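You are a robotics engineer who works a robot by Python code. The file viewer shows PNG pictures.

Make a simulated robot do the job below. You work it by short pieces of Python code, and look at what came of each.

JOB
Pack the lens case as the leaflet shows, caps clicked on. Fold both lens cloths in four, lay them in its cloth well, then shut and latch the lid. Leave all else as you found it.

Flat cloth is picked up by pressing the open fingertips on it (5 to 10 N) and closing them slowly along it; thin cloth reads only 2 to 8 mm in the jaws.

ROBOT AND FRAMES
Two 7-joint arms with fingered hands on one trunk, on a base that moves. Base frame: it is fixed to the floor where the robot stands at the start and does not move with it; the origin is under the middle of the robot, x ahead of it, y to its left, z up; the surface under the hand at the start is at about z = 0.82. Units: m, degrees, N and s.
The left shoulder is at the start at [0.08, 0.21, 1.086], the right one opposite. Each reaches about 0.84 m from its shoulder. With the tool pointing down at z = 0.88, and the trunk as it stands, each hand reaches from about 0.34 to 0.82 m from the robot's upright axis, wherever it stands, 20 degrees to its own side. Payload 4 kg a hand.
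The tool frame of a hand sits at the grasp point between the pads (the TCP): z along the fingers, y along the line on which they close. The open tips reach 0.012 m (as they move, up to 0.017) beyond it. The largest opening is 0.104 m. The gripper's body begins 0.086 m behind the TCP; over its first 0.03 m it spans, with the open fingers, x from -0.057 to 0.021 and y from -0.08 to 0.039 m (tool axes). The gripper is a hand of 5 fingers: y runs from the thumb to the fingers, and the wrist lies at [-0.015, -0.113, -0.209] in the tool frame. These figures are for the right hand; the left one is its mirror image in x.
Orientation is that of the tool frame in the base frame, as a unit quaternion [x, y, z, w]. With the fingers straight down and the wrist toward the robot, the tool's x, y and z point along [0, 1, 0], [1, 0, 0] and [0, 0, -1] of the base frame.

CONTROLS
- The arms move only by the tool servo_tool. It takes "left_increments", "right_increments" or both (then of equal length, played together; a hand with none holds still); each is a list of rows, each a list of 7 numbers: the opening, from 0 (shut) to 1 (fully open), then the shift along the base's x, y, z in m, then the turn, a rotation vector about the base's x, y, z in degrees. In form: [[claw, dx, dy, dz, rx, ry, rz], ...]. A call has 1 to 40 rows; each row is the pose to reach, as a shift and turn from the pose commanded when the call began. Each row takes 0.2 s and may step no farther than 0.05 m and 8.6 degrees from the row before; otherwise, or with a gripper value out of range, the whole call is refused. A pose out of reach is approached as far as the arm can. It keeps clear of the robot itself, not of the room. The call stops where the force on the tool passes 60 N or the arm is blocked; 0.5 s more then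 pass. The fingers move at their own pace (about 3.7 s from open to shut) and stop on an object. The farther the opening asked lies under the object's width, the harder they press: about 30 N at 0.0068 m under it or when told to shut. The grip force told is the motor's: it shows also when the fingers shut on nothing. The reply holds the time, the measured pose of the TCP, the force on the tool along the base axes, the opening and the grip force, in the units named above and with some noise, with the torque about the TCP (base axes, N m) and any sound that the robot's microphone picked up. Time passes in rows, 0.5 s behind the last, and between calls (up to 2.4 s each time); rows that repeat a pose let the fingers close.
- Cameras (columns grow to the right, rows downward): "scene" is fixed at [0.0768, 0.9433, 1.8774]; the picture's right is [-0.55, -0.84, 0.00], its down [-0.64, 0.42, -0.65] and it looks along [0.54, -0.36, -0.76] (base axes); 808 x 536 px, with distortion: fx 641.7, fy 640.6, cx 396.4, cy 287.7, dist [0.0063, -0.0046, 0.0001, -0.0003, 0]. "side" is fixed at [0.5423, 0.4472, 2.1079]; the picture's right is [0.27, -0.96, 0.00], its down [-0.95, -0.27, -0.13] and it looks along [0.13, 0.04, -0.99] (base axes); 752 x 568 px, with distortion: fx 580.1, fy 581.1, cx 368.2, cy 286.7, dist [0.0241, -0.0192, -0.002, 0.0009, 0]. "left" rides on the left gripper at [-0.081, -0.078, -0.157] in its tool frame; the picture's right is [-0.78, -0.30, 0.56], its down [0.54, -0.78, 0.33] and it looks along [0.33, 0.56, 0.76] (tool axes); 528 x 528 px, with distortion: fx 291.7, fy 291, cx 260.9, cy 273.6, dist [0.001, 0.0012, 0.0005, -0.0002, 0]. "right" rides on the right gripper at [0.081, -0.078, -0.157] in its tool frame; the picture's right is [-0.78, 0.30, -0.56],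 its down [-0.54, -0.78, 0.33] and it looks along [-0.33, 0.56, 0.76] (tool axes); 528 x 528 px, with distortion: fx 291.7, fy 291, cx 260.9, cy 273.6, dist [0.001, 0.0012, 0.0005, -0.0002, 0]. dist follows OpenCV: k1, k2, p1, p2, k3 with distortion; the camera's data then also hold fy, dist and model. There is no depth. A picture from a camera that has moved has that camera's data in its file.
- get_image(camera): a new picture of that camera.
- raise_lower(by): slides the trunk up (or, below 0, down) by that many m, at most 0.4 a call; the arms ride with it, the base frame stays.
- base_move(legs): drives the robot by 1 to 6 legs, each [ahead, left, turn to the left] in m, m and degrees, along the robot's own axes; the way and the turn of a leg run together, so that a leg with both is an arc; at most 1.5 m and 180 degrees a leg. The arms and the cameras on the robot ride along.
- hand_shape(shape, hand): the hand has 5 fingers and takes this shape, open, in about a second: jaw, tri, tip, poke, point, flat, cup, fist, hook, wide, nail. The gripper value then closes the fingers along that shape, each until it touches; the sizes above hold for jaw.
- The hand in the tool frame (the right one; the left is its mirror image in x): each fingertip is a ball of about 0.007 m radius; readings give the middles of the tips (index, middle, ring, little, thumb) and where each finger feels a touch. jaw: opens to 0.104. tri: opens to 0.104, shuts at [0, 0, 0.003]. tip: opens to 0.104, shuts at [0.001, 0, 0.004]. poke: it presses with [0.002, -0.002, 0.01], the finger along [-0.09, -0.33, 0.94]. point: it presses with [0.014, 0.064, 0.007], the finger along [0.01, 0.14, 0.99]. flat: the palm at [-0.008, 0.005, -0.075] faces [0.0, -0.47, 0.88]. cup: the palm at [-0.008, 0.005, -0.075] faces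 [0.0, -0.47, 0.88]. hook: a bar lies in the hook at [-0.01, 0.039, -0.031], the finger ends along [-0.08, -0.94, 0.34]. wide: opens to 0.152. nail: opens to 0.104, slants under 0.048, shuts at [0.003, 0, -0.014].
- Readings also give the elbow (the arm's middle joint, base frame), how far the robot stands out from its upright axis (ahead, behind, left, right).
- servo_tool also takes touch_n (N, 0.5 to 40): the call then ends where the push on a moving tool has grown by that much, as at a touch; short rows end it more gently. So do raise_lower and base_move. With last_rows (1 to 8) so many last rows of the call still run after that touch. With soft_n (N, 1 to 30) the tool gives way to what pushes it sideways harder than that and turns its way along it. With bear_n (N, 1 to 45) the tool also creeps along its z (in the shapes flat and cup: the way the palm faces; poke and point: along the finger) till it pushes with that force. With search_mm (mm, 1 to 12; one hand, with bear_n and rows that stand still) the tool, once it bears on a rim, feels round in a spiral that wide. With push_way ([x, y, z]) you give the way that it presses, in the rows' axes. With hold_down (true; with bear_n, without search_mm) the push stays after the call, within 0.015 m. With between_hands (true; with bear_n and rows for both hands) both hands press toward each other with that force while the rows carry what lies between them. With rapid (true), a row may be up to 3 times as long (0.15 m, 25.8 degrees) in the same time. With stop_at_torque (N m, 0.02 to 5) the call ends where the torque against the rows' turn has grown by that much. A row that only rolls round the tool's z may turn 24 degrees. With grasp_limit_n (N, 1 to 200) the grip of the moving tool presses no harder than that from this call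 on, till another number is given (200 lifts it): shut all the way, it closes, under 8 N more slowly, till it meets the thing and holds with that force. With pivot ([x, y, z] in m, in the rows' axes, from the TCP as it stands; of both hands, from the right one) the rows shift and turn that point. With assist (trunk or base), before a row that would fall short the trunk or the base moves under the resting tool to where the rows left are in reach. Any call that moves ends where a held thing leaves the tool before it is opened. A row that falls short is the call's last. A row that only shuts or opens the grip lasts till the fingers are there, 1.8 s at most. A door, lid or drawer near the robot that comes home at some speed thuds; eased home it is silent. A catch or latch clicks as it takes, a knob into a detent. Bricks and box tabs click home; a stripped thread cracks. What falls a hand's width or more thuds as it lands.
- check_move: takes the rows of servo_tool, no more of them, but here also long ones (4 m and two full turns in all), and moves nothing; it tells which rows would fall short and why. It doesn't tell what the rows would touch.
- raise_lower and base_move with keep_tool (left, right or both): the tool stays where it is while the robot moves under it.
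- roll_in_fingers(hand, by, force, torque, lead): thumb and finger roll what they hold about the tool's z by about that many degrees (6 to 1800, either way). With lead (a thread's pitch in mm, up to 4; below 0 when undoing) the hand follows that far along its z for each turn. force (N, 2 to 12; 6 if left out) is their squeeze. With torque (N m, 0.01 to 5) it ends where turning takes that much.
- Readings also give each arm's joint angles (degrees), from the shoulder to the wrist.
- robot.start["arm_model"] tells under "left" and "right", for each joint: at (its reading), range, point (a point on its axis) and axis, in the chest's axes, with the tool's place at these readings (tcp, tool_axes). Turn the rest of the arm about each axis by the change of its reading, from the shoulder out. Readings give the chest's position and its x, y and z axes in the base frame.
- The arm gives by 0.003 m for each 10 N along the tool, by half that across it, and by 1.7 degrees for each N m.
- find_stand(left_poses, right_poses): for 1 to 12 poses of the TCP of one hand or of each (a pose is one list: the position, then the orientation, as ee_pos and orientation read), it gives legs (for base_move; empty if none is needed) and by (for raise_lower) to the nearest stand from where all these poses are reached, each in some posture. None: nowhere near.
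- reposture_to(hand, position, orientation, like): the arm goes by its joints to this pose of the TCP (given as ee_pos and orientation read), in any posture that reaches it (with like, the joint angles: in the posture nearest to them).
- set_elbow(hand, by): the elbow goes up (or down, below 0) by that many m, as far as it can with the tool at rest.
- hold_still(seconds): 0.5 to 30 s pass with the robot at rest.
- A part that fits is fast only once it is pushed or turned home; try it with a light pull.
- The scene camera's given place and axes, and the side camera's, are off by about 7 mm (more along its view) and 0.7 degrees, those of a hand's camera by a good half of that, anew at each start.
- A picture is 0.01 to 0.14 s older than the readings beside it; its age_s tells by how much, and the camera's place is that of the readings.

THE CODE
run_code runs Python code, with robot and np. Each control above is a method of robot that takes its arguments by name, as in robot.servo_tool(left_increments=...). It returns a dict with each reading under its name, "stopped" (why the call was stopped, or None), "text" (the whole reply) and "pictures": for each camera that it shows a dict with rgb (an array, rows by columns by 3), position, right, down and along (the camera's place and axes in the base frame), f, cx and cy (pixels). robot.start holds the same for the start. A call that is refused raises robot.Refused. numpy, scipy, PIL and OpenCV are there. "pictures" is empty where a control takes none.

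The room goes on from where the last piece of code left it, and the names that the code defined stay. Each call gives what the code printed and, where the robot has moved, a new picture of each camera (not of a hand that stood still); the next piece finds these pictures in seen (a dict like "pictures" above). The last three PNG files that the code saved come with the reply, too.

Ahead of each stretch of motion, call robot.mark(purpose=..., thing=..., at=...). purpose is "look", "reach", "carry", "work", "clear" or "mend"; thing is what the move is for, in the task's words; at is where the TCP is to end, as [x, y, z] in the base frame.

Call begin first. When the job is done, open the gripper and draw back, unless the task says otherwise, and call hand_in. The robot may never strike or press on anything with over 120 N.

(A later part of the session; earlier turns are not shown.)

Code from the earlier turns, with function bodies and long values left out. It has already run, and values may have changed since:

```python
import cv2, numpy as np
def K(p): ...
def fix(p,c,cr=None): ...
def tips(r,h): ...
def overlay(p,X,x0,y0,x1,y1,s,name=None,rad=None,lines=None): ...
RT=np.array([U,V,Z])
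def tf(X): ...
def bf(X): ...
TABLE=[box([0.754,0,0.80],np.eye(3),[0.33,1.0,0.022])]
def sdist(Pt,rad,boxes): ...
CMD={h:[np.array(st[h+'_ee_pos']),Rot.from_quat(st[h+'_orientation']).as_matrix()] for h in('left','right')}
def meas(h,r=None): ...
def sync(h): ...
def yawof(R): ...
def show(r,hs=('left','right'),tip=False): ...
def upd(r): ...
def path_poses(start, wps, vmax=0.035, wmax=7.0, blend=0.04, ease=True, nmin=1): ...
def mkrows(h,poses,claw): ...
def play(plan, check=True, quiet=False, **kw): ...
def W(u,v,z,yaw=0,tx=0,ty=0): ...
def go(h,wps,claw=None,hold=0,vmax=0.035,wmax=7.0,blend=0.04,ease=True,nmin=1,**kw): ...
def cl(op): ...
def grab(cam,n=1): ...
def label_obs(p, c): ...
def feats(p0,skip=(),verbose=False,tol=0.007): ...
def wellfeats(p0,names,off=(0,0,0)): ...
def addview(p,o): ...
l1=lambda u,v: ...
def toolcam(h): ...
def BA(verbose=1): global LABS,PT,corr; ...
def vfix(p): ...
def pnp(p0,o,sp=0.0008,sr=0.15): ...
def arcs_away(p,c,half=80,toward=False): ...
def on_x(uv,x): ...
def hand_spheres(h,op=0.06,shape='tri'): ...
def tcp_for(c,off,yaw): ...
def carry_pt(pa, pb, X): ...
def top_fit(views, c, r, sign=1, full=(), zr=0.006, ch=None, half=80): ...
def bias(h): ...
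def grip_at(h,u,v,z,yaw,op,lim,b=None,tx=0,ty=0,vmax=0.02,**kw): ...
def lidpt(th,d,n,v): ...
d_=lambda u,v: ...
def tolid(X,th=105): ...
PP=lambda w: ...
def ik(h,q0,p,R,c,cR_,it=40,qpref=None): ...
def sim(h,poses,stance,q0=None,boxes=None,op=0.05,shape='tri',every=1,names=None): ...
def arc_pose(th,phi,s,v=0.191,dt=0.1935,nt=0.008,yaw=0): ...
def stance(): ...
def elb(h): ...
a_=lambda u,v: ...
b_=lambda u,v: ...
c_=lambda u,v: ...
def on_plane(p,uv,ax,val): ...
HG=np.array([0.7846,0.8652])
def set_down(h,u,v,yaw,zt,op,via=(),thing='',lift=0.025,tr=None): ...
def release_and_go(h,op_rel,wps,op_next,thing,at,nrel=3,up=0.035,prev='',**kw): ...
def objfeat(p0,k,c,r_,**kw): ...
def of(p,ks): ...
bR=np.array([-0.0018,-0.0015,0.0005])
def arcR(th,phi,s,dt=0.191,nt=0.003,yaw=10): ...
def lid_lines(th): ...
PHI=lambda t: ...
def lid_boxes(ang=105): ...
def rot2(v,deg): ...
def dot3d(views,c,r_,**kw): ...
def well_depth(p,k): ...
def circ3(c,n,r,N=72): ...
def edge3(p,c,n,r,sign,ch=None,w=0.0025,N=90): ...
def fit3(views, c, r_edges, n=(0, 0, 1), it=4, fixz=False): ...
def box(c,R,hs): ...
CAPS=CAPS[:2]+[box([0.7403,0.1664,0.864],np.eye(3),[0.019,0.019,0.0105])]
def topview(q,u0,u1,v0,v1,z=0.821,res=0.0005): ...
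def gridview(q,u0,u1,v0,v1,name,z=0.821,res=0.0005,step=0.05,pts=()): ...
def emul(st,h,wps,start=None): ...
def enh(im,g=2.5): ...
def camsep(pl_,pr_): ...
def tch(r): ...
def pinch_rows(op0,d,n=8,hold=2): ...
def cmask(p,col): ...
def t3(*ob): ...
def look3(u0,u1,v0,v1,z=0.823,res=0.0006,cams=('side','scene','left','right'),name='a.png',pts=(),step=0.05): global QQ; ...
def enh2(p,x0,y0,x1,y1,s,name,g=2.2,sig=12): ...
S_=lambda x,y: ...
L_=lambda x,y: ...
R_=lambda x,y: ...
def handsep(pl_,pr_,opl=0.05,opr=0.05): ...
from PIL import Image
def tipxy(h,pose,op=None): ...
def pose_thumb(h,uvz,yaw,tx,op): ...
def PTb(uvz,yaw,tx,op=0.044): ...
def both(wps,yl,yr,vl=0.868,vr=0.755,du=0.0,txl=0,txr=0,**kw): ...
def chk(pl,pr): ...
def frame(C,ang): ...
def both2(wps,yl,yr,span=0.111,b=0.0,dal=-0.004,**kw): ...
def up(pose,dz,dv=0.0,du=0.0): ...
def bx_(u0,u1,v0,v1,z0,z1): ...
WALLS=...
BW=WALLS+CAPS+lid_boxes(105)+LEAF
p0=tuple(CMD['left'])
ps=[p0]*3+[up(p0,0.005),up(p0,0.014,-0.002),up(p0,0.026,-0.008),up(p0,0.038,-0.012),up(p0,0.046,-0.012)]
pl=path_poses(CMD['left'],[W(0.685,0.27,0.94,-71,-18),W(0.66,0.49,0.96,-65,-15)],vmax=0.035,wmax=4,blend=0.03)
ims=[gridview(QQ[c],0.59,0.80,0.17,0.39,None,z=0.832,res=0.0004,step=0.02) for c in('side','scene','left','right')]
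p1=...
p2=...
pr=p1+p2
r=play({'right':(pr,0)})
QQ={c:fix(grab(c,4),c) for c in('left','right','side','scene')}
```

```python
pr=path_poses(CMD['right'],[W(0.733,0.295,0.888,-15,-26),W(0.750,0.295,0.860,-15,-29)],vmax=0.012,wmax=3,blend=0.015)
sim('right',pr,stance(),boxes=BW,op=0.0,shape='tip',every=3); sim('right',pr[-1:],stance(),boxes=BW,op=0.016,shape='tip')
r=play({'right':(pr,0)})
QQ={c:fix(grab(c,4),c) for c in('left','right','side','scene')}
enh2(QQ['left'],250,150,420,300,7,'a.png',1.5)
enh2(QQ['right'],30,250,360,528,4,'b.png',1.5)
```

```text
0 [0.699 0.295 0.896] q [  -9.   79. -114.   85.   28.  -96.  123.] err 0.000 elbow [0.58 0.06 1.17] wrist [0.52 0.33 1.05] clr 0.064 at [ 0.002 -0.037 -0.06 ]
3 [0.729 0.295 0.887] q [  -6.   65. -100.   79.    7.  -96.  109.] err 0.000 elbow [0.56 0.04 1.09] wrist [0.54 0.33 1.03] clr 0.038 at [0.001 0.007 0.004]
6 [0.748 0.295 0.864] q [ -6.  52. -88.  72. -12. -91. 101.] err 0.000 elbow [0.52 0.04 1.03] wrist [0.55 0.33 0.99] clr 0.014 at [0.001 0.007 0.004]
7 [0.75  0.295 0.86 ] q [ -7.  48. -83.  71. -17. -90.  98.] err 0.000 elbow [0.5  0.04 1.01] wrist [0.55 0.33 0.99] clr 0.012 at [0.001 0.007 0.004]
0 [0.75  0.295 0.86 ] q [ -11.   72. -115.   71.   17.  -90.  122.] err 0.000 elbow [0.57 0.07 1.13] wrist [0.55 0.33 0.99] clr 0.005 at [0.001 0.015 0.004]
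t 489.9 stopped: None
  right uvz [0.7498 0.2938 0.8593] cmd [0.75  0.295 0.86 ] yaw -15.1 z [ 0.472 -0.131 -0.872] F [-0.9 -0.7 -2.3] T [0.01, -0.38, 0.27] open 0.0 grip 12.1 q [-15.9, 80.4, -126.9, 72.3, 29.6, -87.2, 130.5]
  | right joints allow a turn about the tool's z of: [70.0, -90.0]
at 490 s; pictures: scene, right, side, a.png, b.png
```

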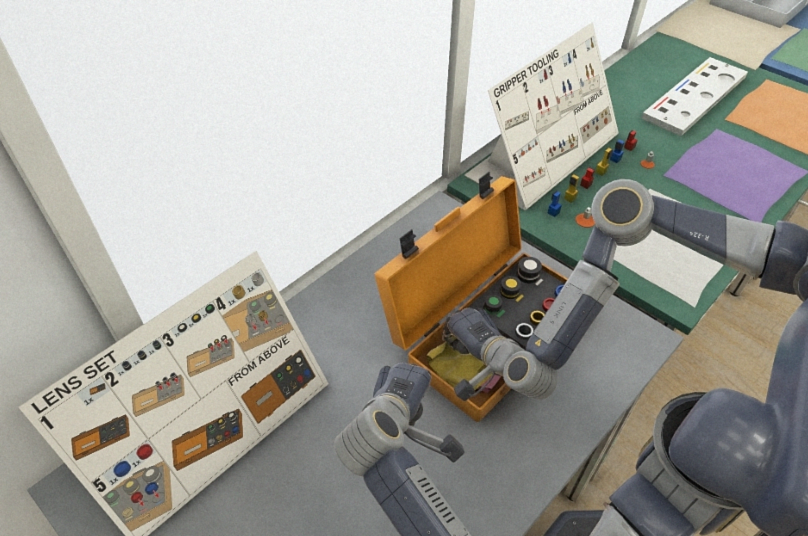

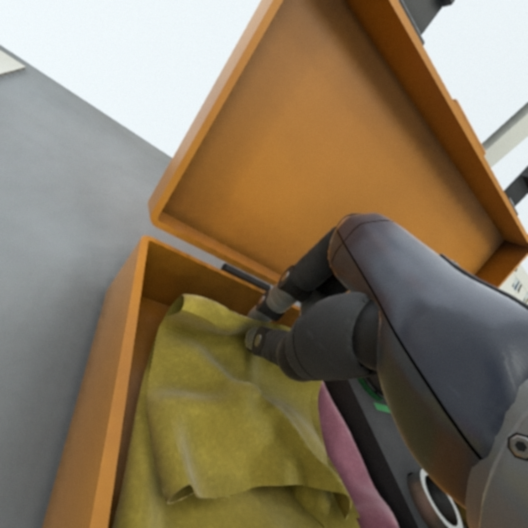

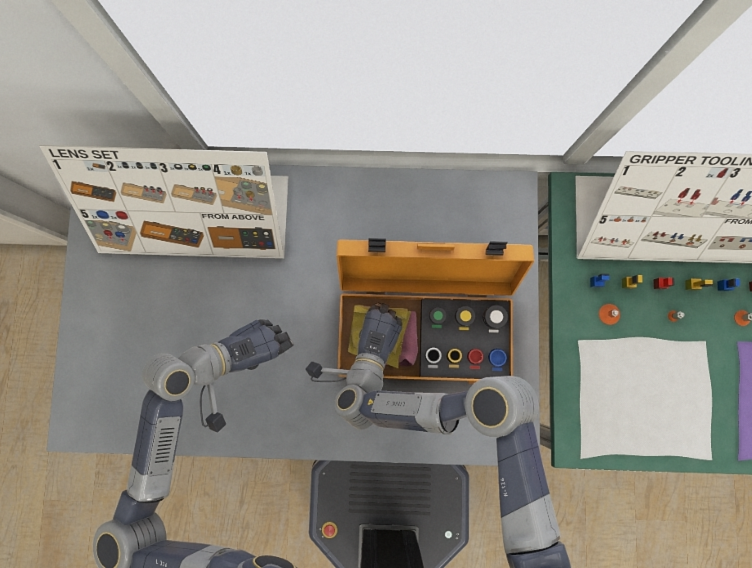

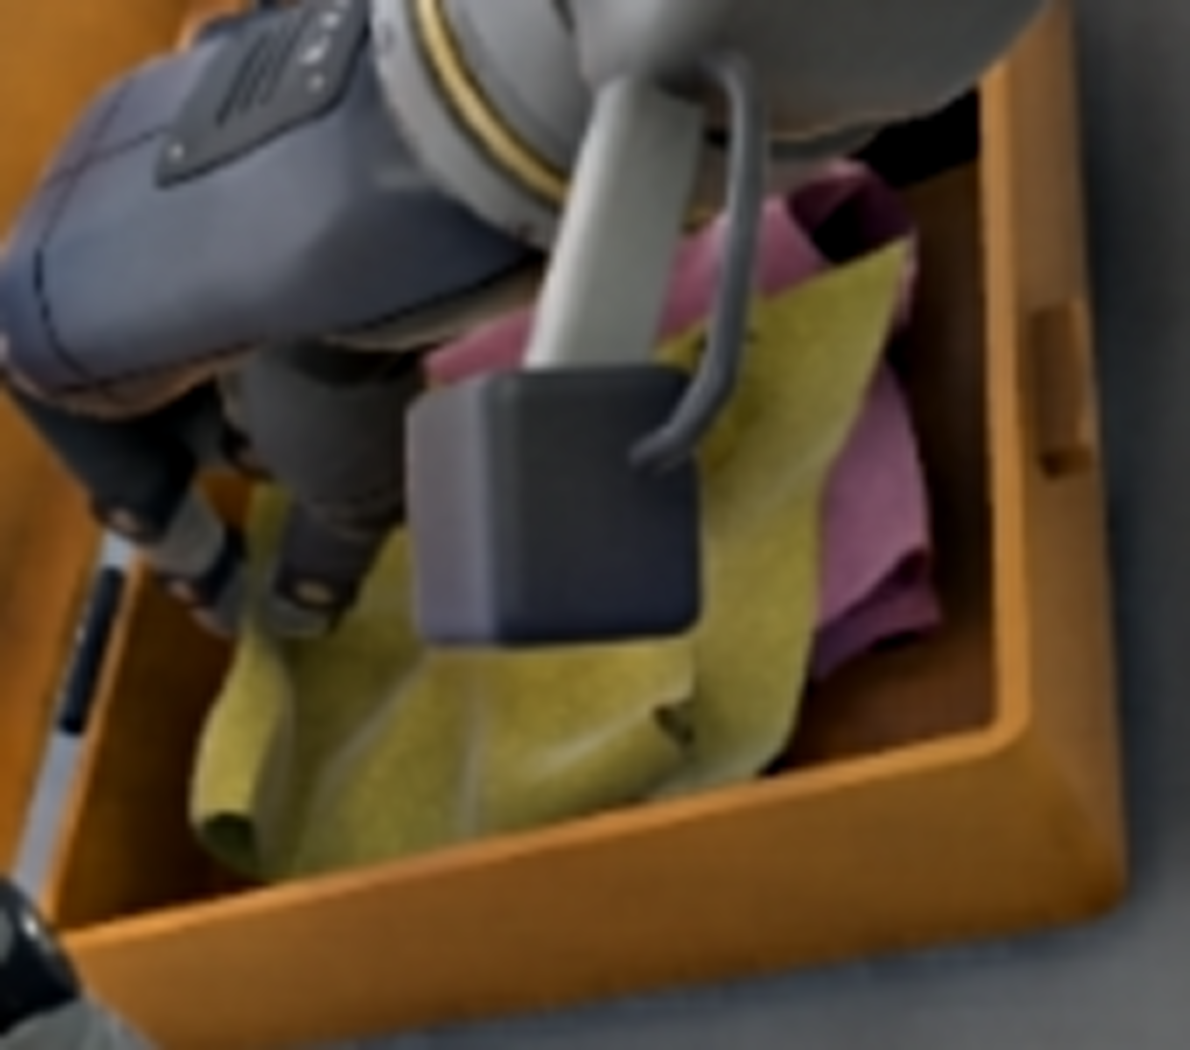

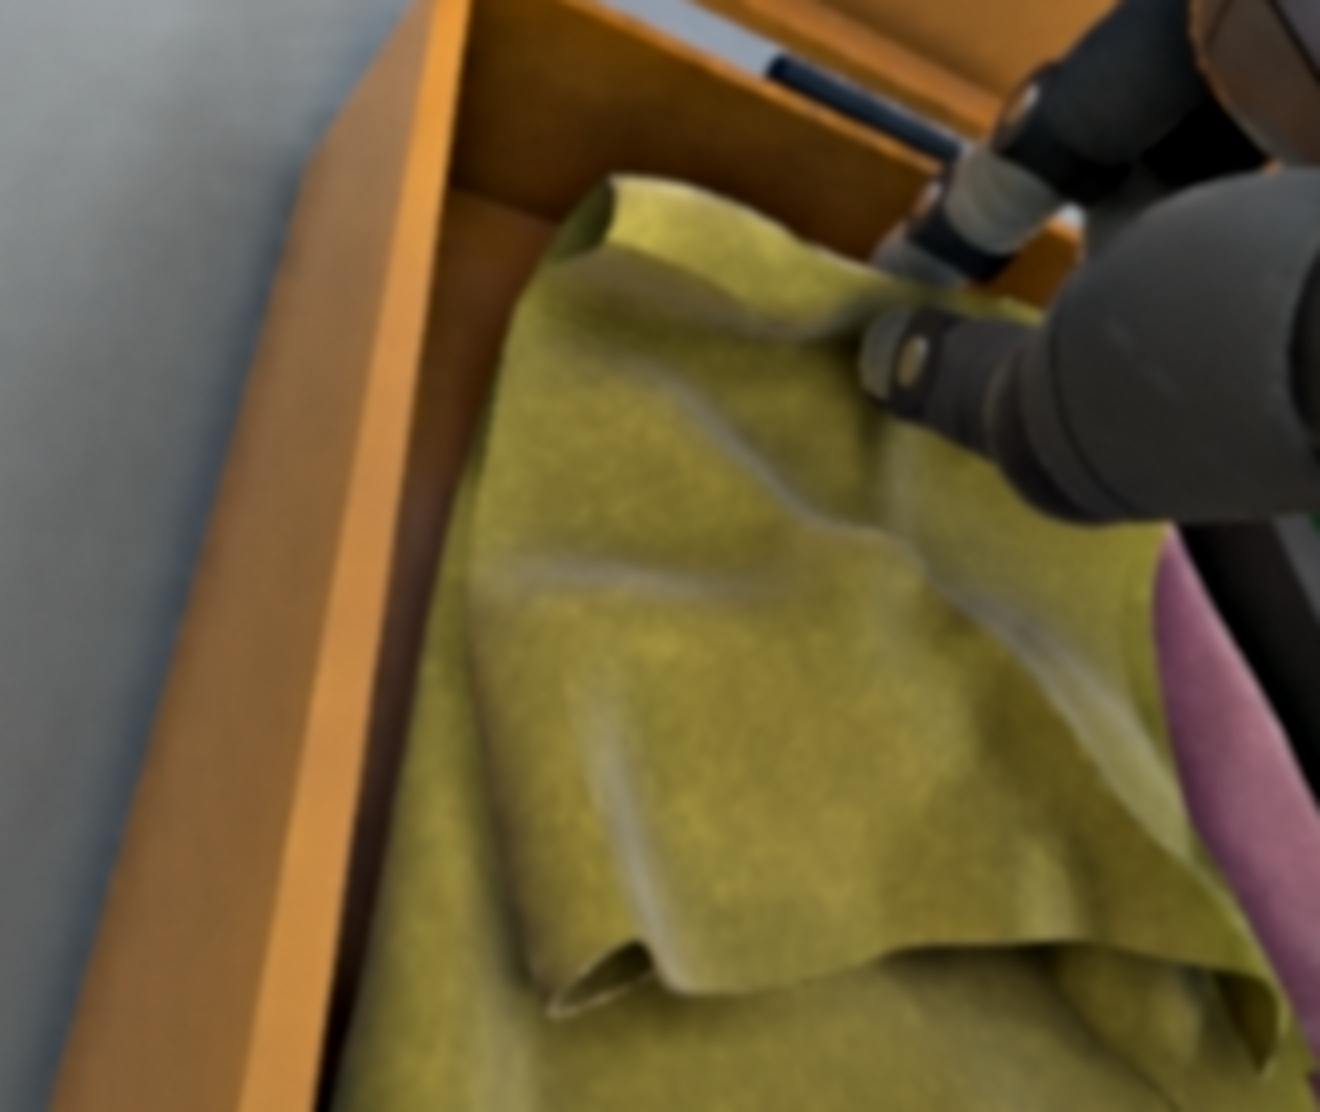

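```python
robot.mark(purpose='clear',thing='yellow lens cloth',at=[float(x) for x in bf([0.72,0.295,0.925])])
p0=tuple(CMD['right'])
ps=[up(p0,0,0,-0.002),up(p0,0,0,-0.004),up(p0,0.002,0,-0.004),up(p0,0.008,0,-0.003),up(p0,0.02,0,-0.003),up(p0,0.036,0,-0.008),up(p0,0.052,0,-0.018),up(p0,0.064,0,-0.028)]
sim('right',ps,stance(),boxes=BW,op=0.02,shape='tip',every=2)
r=play({'right':(ps,cl(0.02))})
QQ={c:fix(grab(c,5),c) for c in('left','right','side','scene')}
ims=[gridview(QQ[c],0.59,0.80,0.17,0.39,None,z=0.84,res=0.0004,step=0.02) for c in('side','scene','left','right')]
Image.fromarray(np.concatenate([np.concatenate(ims[:2],1),np.concatenate(ims[2:],1)],0)).save('c.png')
enh2(QQ['right'],30,280,330,528,4,'b.png',1.5)
```

```text
0 [0.748 0.295 0.86 ] q [ -11.   72. -115.   72.   17.  -90.  122.] err 0.000 elbow [0.57 0.07 1.13] wrist [0.55 0.33 0.99] clr 0.005 at [0.001 0.017 0.004]
2 [0.746 0.295 0.862] q [  -7.   61. -101.   73.    1.  -93.  110.] err 0.000 elbow [0.55 0.04 1.07] wrist [0.55 0.33 0.99] clr 0.007 at [0.001 0.017 0.004]
4 [0.747 0.295 0.88 ] q [ -6.  55. -89.  75.  -9. -94. 100.] err 0.000 elbow [0.53 0.03 1.04] wrist [0.55 0.33 1.01] clr 0.017 at [0.001 0.017 0.004]
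6 [0.732 0.295 0.912] q [ -6.  49. -79.  81. -18. -97.  90.] err 0.000 elbow [0.51 0.03 1.01] wrist [0.53 0.33 1.04] clr 0.041 at [0.001 0.017 0.004]
7 [0.722 0.295 0.924] q [ -8.  46. -73.  84. -23. -99.  85.] err 0.000 elbow [0.49 0.04 1.  ] wrist [0.52 0.33 1.05] clr 0.054 at [0.001 0.017 0.004]
t 491.8 stopped: None
  right uvz [0.7221 0.2939 0.9237] cmd [0.722 0.295 0.924] yaw -15.1 z [ 0.472 -0.131 -0.872] F [-0.6  0.  -4.1] T [0.08, -0.66, 0.01] open 0.0224 grip 0.0 q [-13.4, 87.7, -122.0, 84.5, 33.0, -95.4, 128.5]
  | right joints allow a turn about the tool's z of: [80.0, -80.0]
at 492 s; pictures: scene, right, side, c.png, b.png
```

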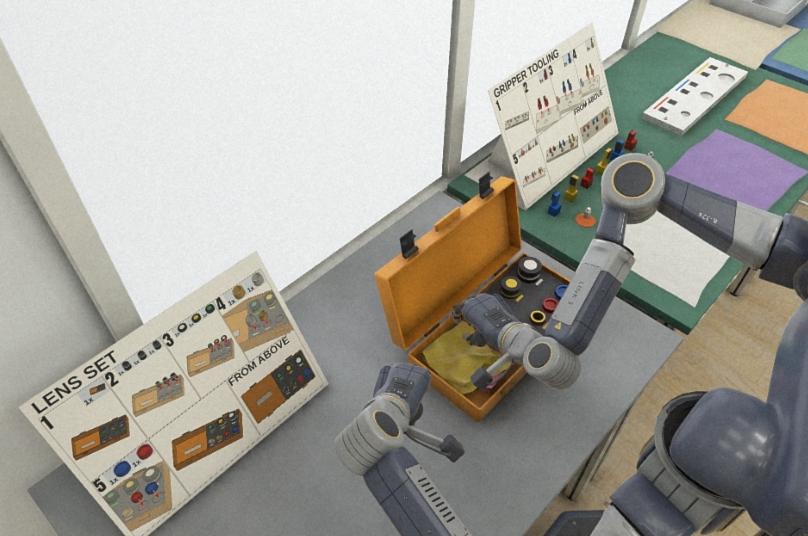

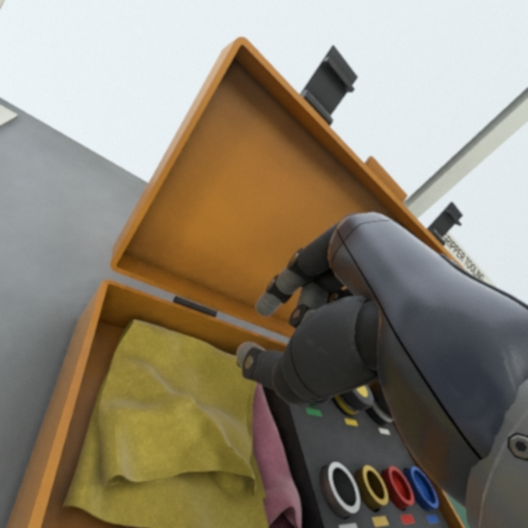

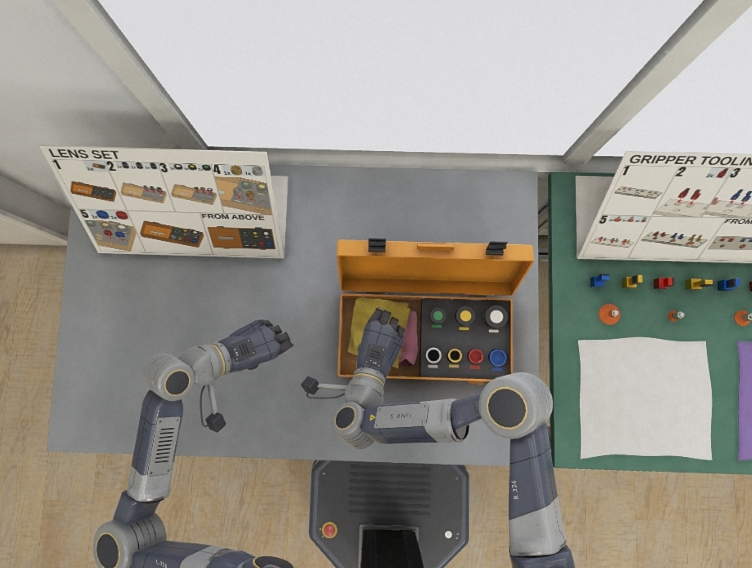

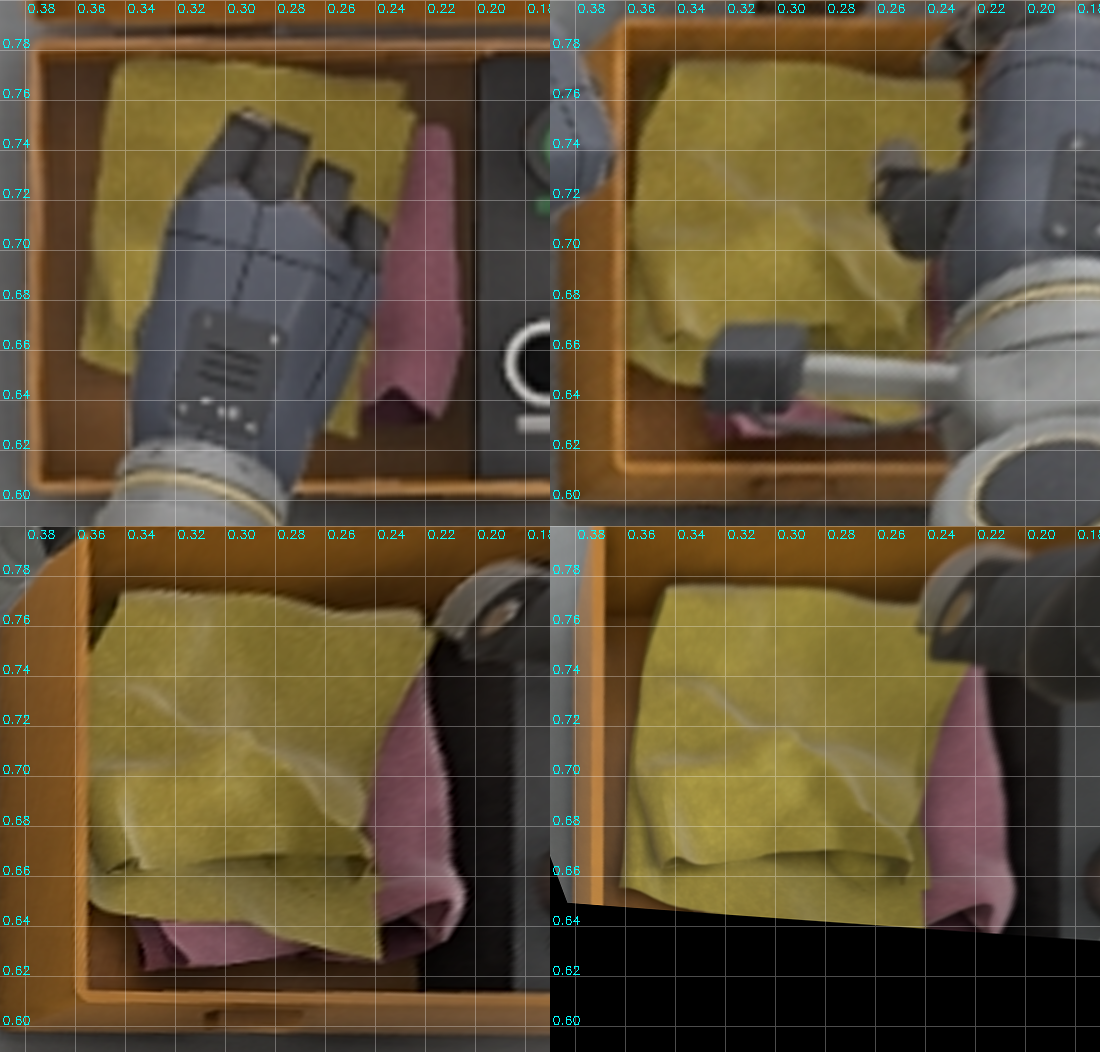

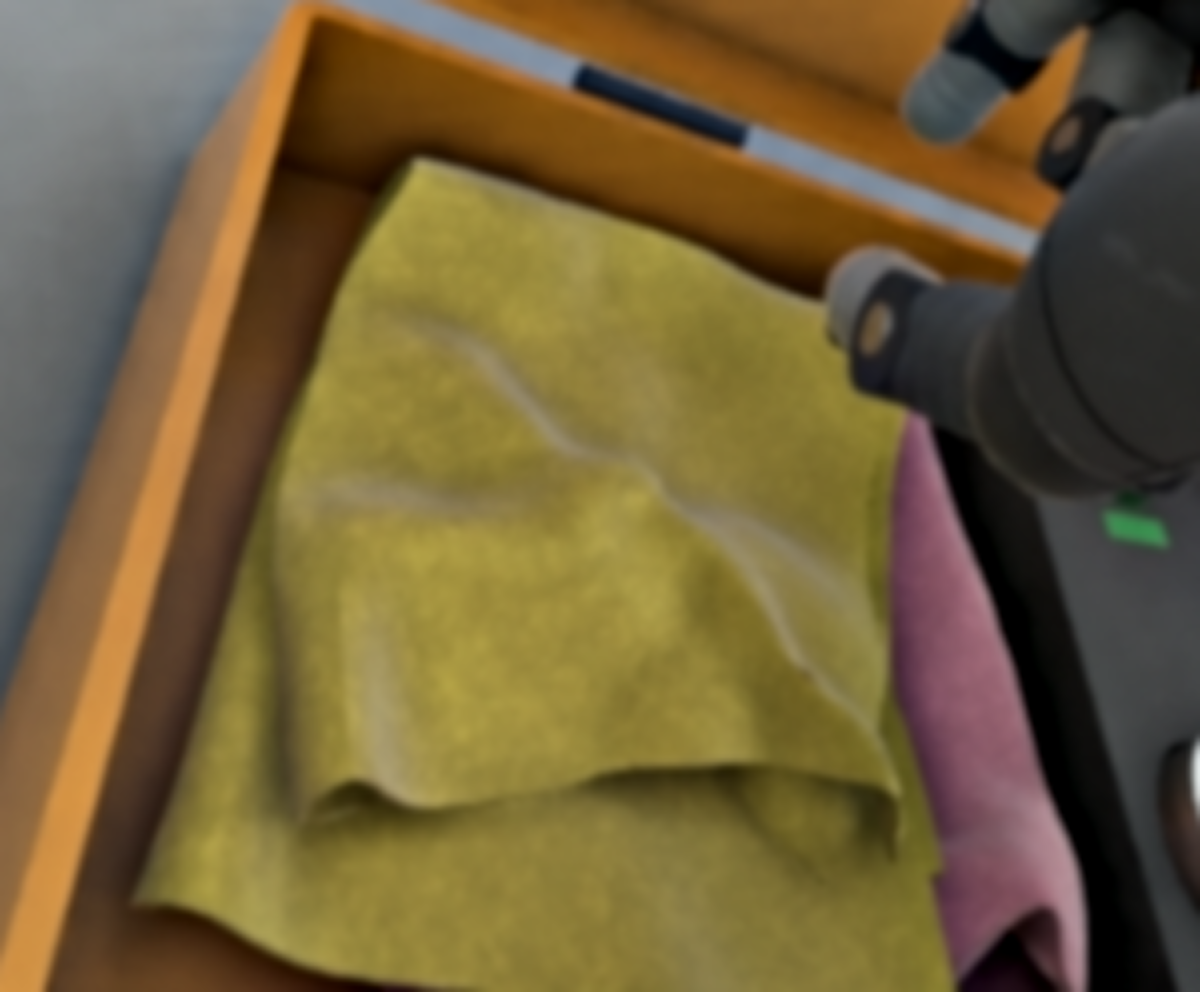

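```python
print(bias('right'),bR,HG,stance())
```

```text
[ 0.0001 -0.0011 -0.0003] [-0.0018 -0.0015  0.0005] [0.7846 0.8652] (np.float64(0.2045466984001697), np.float64(0.24251954183857027), -0.3000000000000007, np.float64(1.2121))
at 492 s; pictures: none, as the robot has not moved
```

```python
caseL=[bf([[0.6025,0.005,0.865],[0.7815,0.005,0.865],[0.7815,0.377,0.865],[0.6025,0.377,0.865],[0.6025,0.005,0.865]])]
a=overlay(QQ['left'],None,80,40,430,310,3,lines=lid_lines(105)+caseL)
b=overlay(QQ['right'],None,90,20,490,320,3,lines=lid_lines(105)+caseL)
c=overlay(QQ['side'],None,325,225,545,395,5,lines=lid_lines(105)+caseL)
Image.fromarray(a).save('a.png');Image.fromarray(b).save('b.png');Image.fromarray(c).save('c.png')
```

```text
at 492 s; pictures: a.png, b.png, c.png
```

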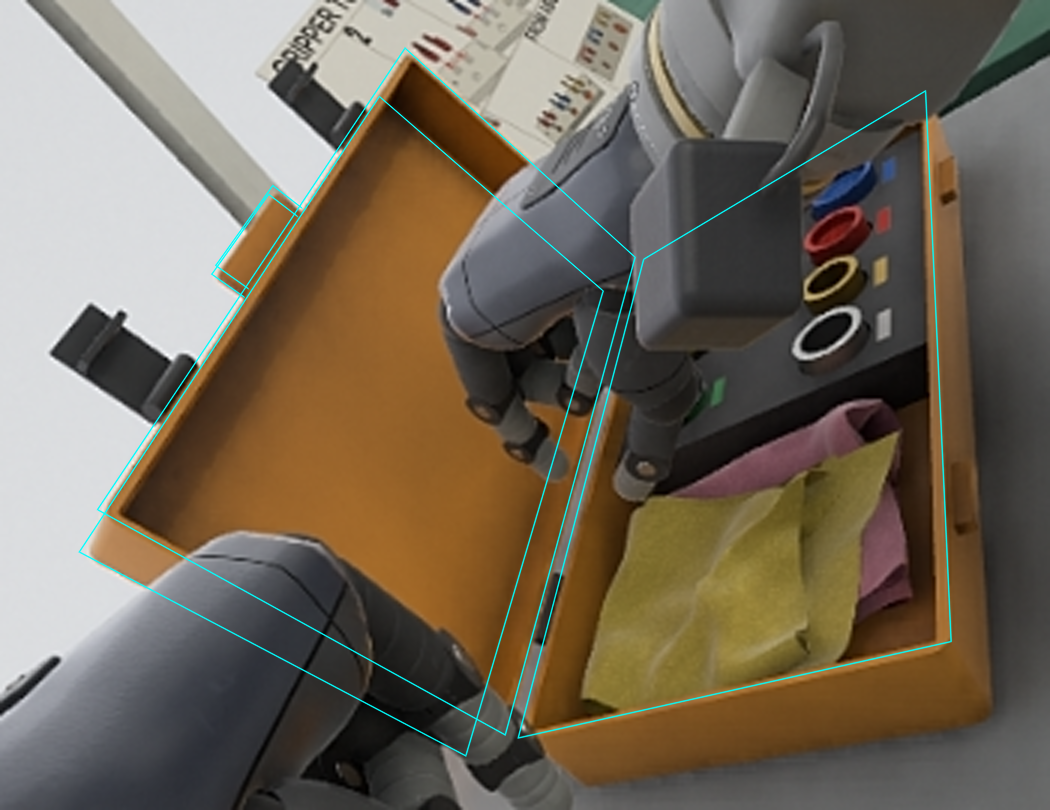

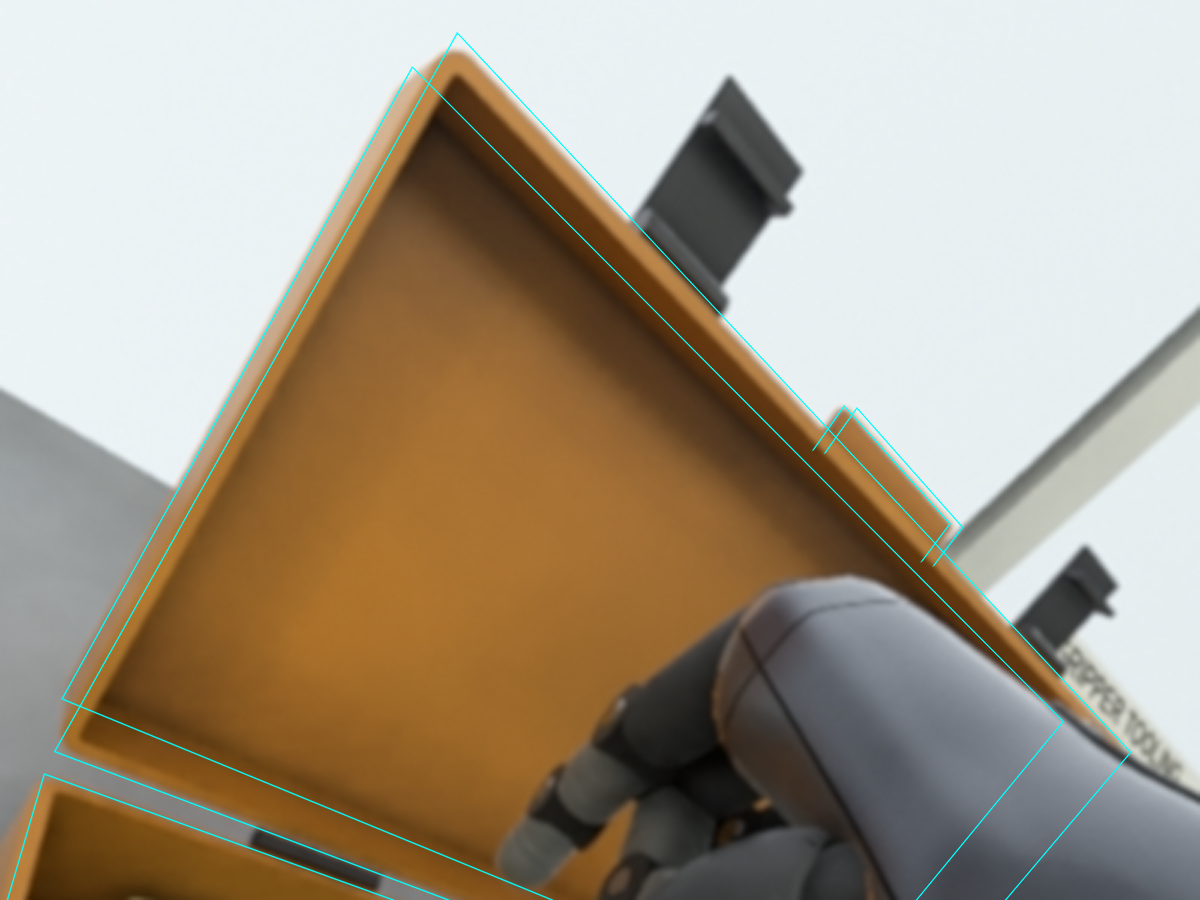

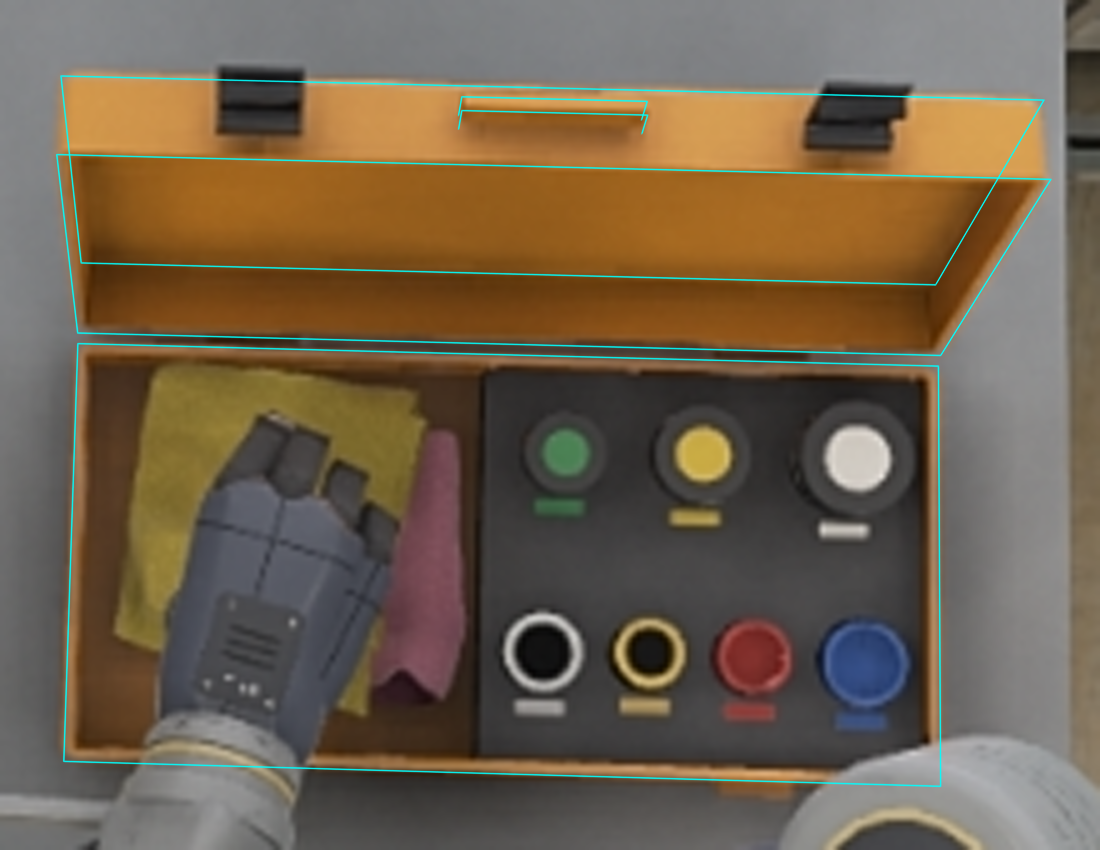

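```python
A1=arc_pose(105.5,-3,0.044,nt=-0.004,yaw=10); A0=(A1[0]-0.035*A1[1][:,2],A1[1])
print(tf(A0[0]),tf(A1[0]),RT@A1[1][:,2])
via=[W(0.70,0.27,1.01,-5,-25),W(0.775,0.21,1.10,6,-15)]
app=path_poses(CMD['right'],via+[A0],vmax=0.035,wmax=5,blend=0.04)
ths=[100,95,90,85,80,75,70,65,60,55,50,45,40,35,30,25,20,15,10,5,2,0]
def sfun(t): return float(np.interp(t,[47,65],[0.08,0.026]))
arcs=[arc_pose(t,PHI(t),sfun(t),dt=0.191,nt=0.003,yaw=10) for t in ths]
print(robot.check_move(right_increments=mkrows('right',app+[A1]+arcs,0.3))['text'].split('\n')[0], len(app))
q=sim('right',app,stance(),boxes=WALLS+CAPS+lid_boxes(105),op=0.03,shape='tip',every=2)
for t,p in zip(ths,arcs):
    if t%10==0 or t<6:
        S=hand_spheres('right',sfun(t)-0.014,'tip'); X=tf(p[0])+S[:,:3]@(RT@p[1]).T
        d=sdist(X,S[:,3],WALLS+TABLE+lid_boxes(max(t-1,0))); k=np.argsort(d)[:3]
        print(t,np.round(tf(p[0]),3),'tau',round(90-t-PHI(t),1),[(np.round(S[i,:3],3).tolist(),round(float(d[i]),4)) for i in k])
print(handsep([tuple(CMD['left'])],app+arcs,0.02,0.06),camsep([tuple(CMD['left'])],app+arcs))
```

```text
[0.8617 0.1962 1.0851] [0.8542 0.1948 1.0509] [-0.2132 -0.0376 -0.9763]
every row is in reach 14
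0 [0.719 0.291 0.937] q [  -8.   83. -114.   88.   25.  -98.  120.] err 0.000 elbow [0.58 0.05 1.19] wrist [0.52 0.32 1.07] clr 0.057 at [0.001 0.022 0.004]
2 [0.707 0.273 0.997] q [   4.   84. -102.  101.   22.  -98.  106.] err 0.000 elbow [ 0.58 -0.01  1.19] wrist [0.51 0.28 1.14] clr 0.083 at [0.001 0.022 0.004]
4 [0.73  0.246 1.045] q [ 15.  88. -91. 104.  30. -90.  90.] err 0.000 elbow [ 0.57 -0.07  1.2 ] wrist [0.55 0.23 1.2 ] clr 0.072 at [0.001 0.022 0.004]
6 [0.766 0.218 1.087] q [ 22.  90. -81.  98.  41. -82.  71.] err 0.000 elbow [ 0.55 -0.1   1.21] wrist [0.6  0.19 1.26] clr 0.058 at [0.001 0.022 0.004]
8 [0.797 0.206 1.096] q [ 21.  90. -75.  86.  52. -80.  56.] err 0.000 elbow [ 0.55 -0.1   1.21] wrist [0.66 0.17 1.29] clr 0.045 at [0.001 0.022 0.004]
10 [0.826 0.202 1.091] q [ 15.  91. -72.  69.  60. -81.  43.] err 0.000 elbow [ 0.56 -0.07  1.21] wrist [0.72 0.17 1.3 ] clr 0.027 at [0.001 0.022 0.004]
12 [0.855 0.197 1.086] q [  7.  93. -70.  47.  66. -83.  28.] err 0.000 elbow [ 0.58 -0.03  1.22] wrist [0.79 0.17 1.31] clr 0.026 at [0.001 0.022 0.004]
13 [0.862 0.196 1.085] q [  4.  94. -70.  41.  67. -84.  25.] err 0.000 elbow [ 0.58 -0.01  1.23] wrist [0.8  0.17 1.31] clr 0.028 at [ 0.    -0.023  0.003]
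100 [0.834 0.193 1.054] tau -8.1 [([0.0, -0.014, 0.003], 0.0009), ([0.001, 0.013, 0.004], 0.001), ([0.0, -0.027, -0.017], 0.0162)]
90 [0.8   0.193 1.059] tau -0.4 [([0.001, 0.013, 0.004], 0.0001), ([0.0, -0.014, 0.003], 0.0009), ([0.0, -0.027, -0.017], 0.0157)]
80 [0.767 0.193 1.058] tau 7.4 [([0.001, 0.013, 0.004], -0.0008), ([0.0, -0.014, 0.003], 0.001), ([0.0, -0.027, -0.017], 0.0152)]
70 [0.734 0.193 1.052] tau 15.1 [([0.001, 0.013, 0.004], -0.0017), ([0.0, -0.014, 0.003], 0.001), ([0.0, -0.027, -0.017], 0.0148)]
60 [0.709 0.194 1.043] tau 22.0 [([0.0, -0.022, 0.003], 0.0011), ([0.001, 0.02, 0.004], 0.006), ([0.0, -0.033, -0.017], 0.0124)]
50 [0.694 0.196 1.033] tau 28.0 [([0.0, -0.037, 0.003], 0.0011), ([0.0, -0.044, -0.017], 0.0082), ([0.0, -0.044, -0.035], 0.0204)]
40 [0.672 0.197 1.014] tau 32.0 [([0.0, -0.041, 0.003], 0.0012), ([0.0, -0.047, -0.017], 0.0061), ([0.0, -0.047, -0.035], 0.0188)]
30 [0.651 0.196 0.989] tau 35.3 [([0.0, -0.041, 0.003], 0.0013), ([0.0, -0.047, -0.017], 0.0048), ([0.0, -0.047, -0.035], 0.0177)]
20 [0.635 0.196 0.96 ] tau 38.0 [([0.0, -0.041, 0.003], 0.0012), ([0.0, -0.047, -0.017], 0.0035), ([0.0, -0.047, -0.035], 0.0161)]
10 [0.625 0.196 0.929] tau 40.0 [([0.0, -0.041, 0.003], 0.0011), ([0.0, -0.047, -0.017], 0.0022), ([0.0, -0.047, -0.035], 0.0142)]
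5 [0.622 0.196 0.913] tau 41.0 [([0.0, -0.041, 0.003], 0.0011), ([0.0, -0.047, -0.017], 0.0016), ([0.0, -0.047, -0.035], 0.0133)]
2 [0.621 0.196 0.904] tau 41.6 [([0.0, -0.041, 0.003], 0.001), ([0.0, -0.047, -0.017], 0.0012), ([0.0, -0.047, -0.035], 0.0129)]
0 [0.621 0.196 0.897] tau 42.0 [([0.0, -0.047, -0.017], 0.0012), ([0.0, -0.041, 0.003], 0.0017), ([0.0, -0.047, -0.035], 0.0118)]
0.05848405275517915 0.17698200403045716
at 492 s; pictures: scene, side
```

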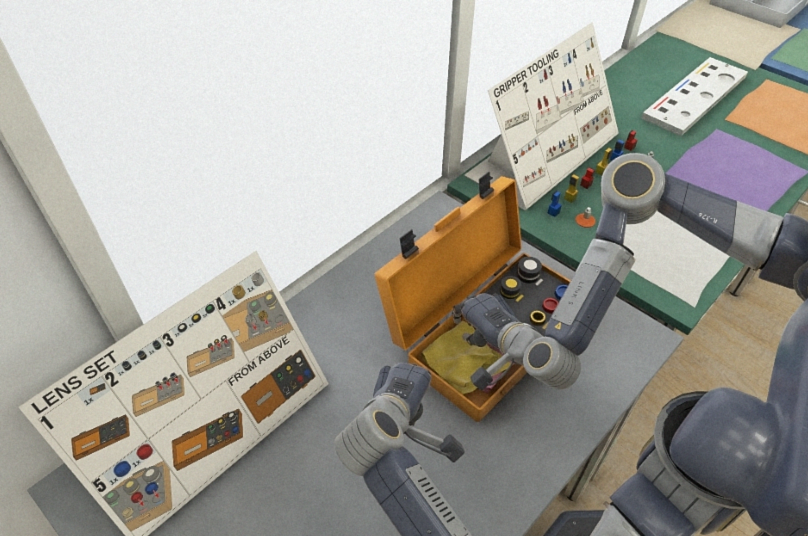

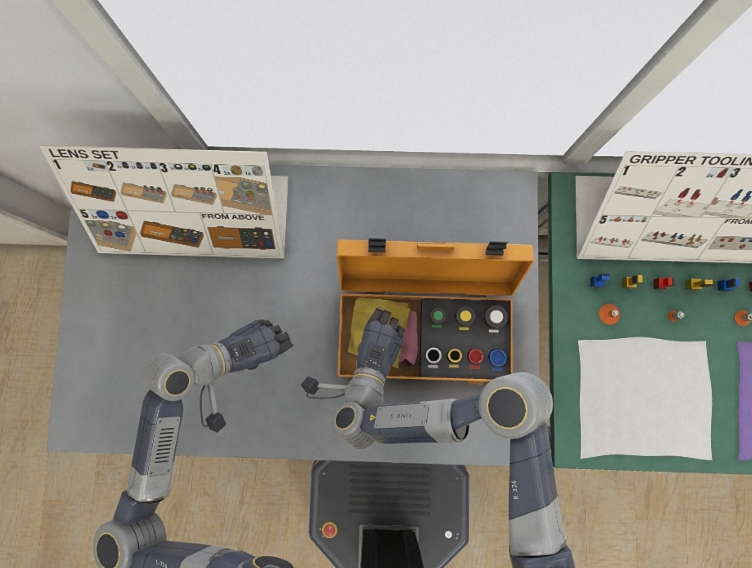

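```python
robot.mark(purpose='reach',thing='lid',at=[float(x) for x in A1[0]])
r=play({'right':(app,cl(0.030))})
print(bias('right'), np.round([tolid(x) for x in tips(r,'right')[[0,4]]],4))
QQ={c:fix(grab(c,5),c) for c in('left','right','side','scene')}
enh2(QQ['side'],325,280,525,390,8,'a.png',1.4)
enh2(QQ['left'],240,70,430,310,5,'b.png',1.4)
c=overlay(QQ['right'],tips(r,'right')[[0,4]],120,180,420,480,3,lines=lid_lines(105)); Image.fromarray(c).save('c.png')
```

```text
t 495.2 stopped: None
  right uvz [0.8617 0.195  1.0851] cmd [0.8617 0.1962 1.0851] yaw 9.8 z [-0.212 -0.037 -0.976] F [-0.3  0.9 -2.6] T [-0.12, -0.23, 0.02] open 0.0315 grip 0.1 q [6.7, 101.9, -90.2, 43.2, 87.1, -76.5, 27.5]
  | right joints allow a turn about the tool's z of: [50.0, -50.0]
[-0.     -0.0011  0.    ] [[ 0.2293  0.0397  0.1983]
 [ 0.2283 -0.0047  0.1903]]
at 495 s; pictures: scene, right, side, a.png, b.png, c.png
```

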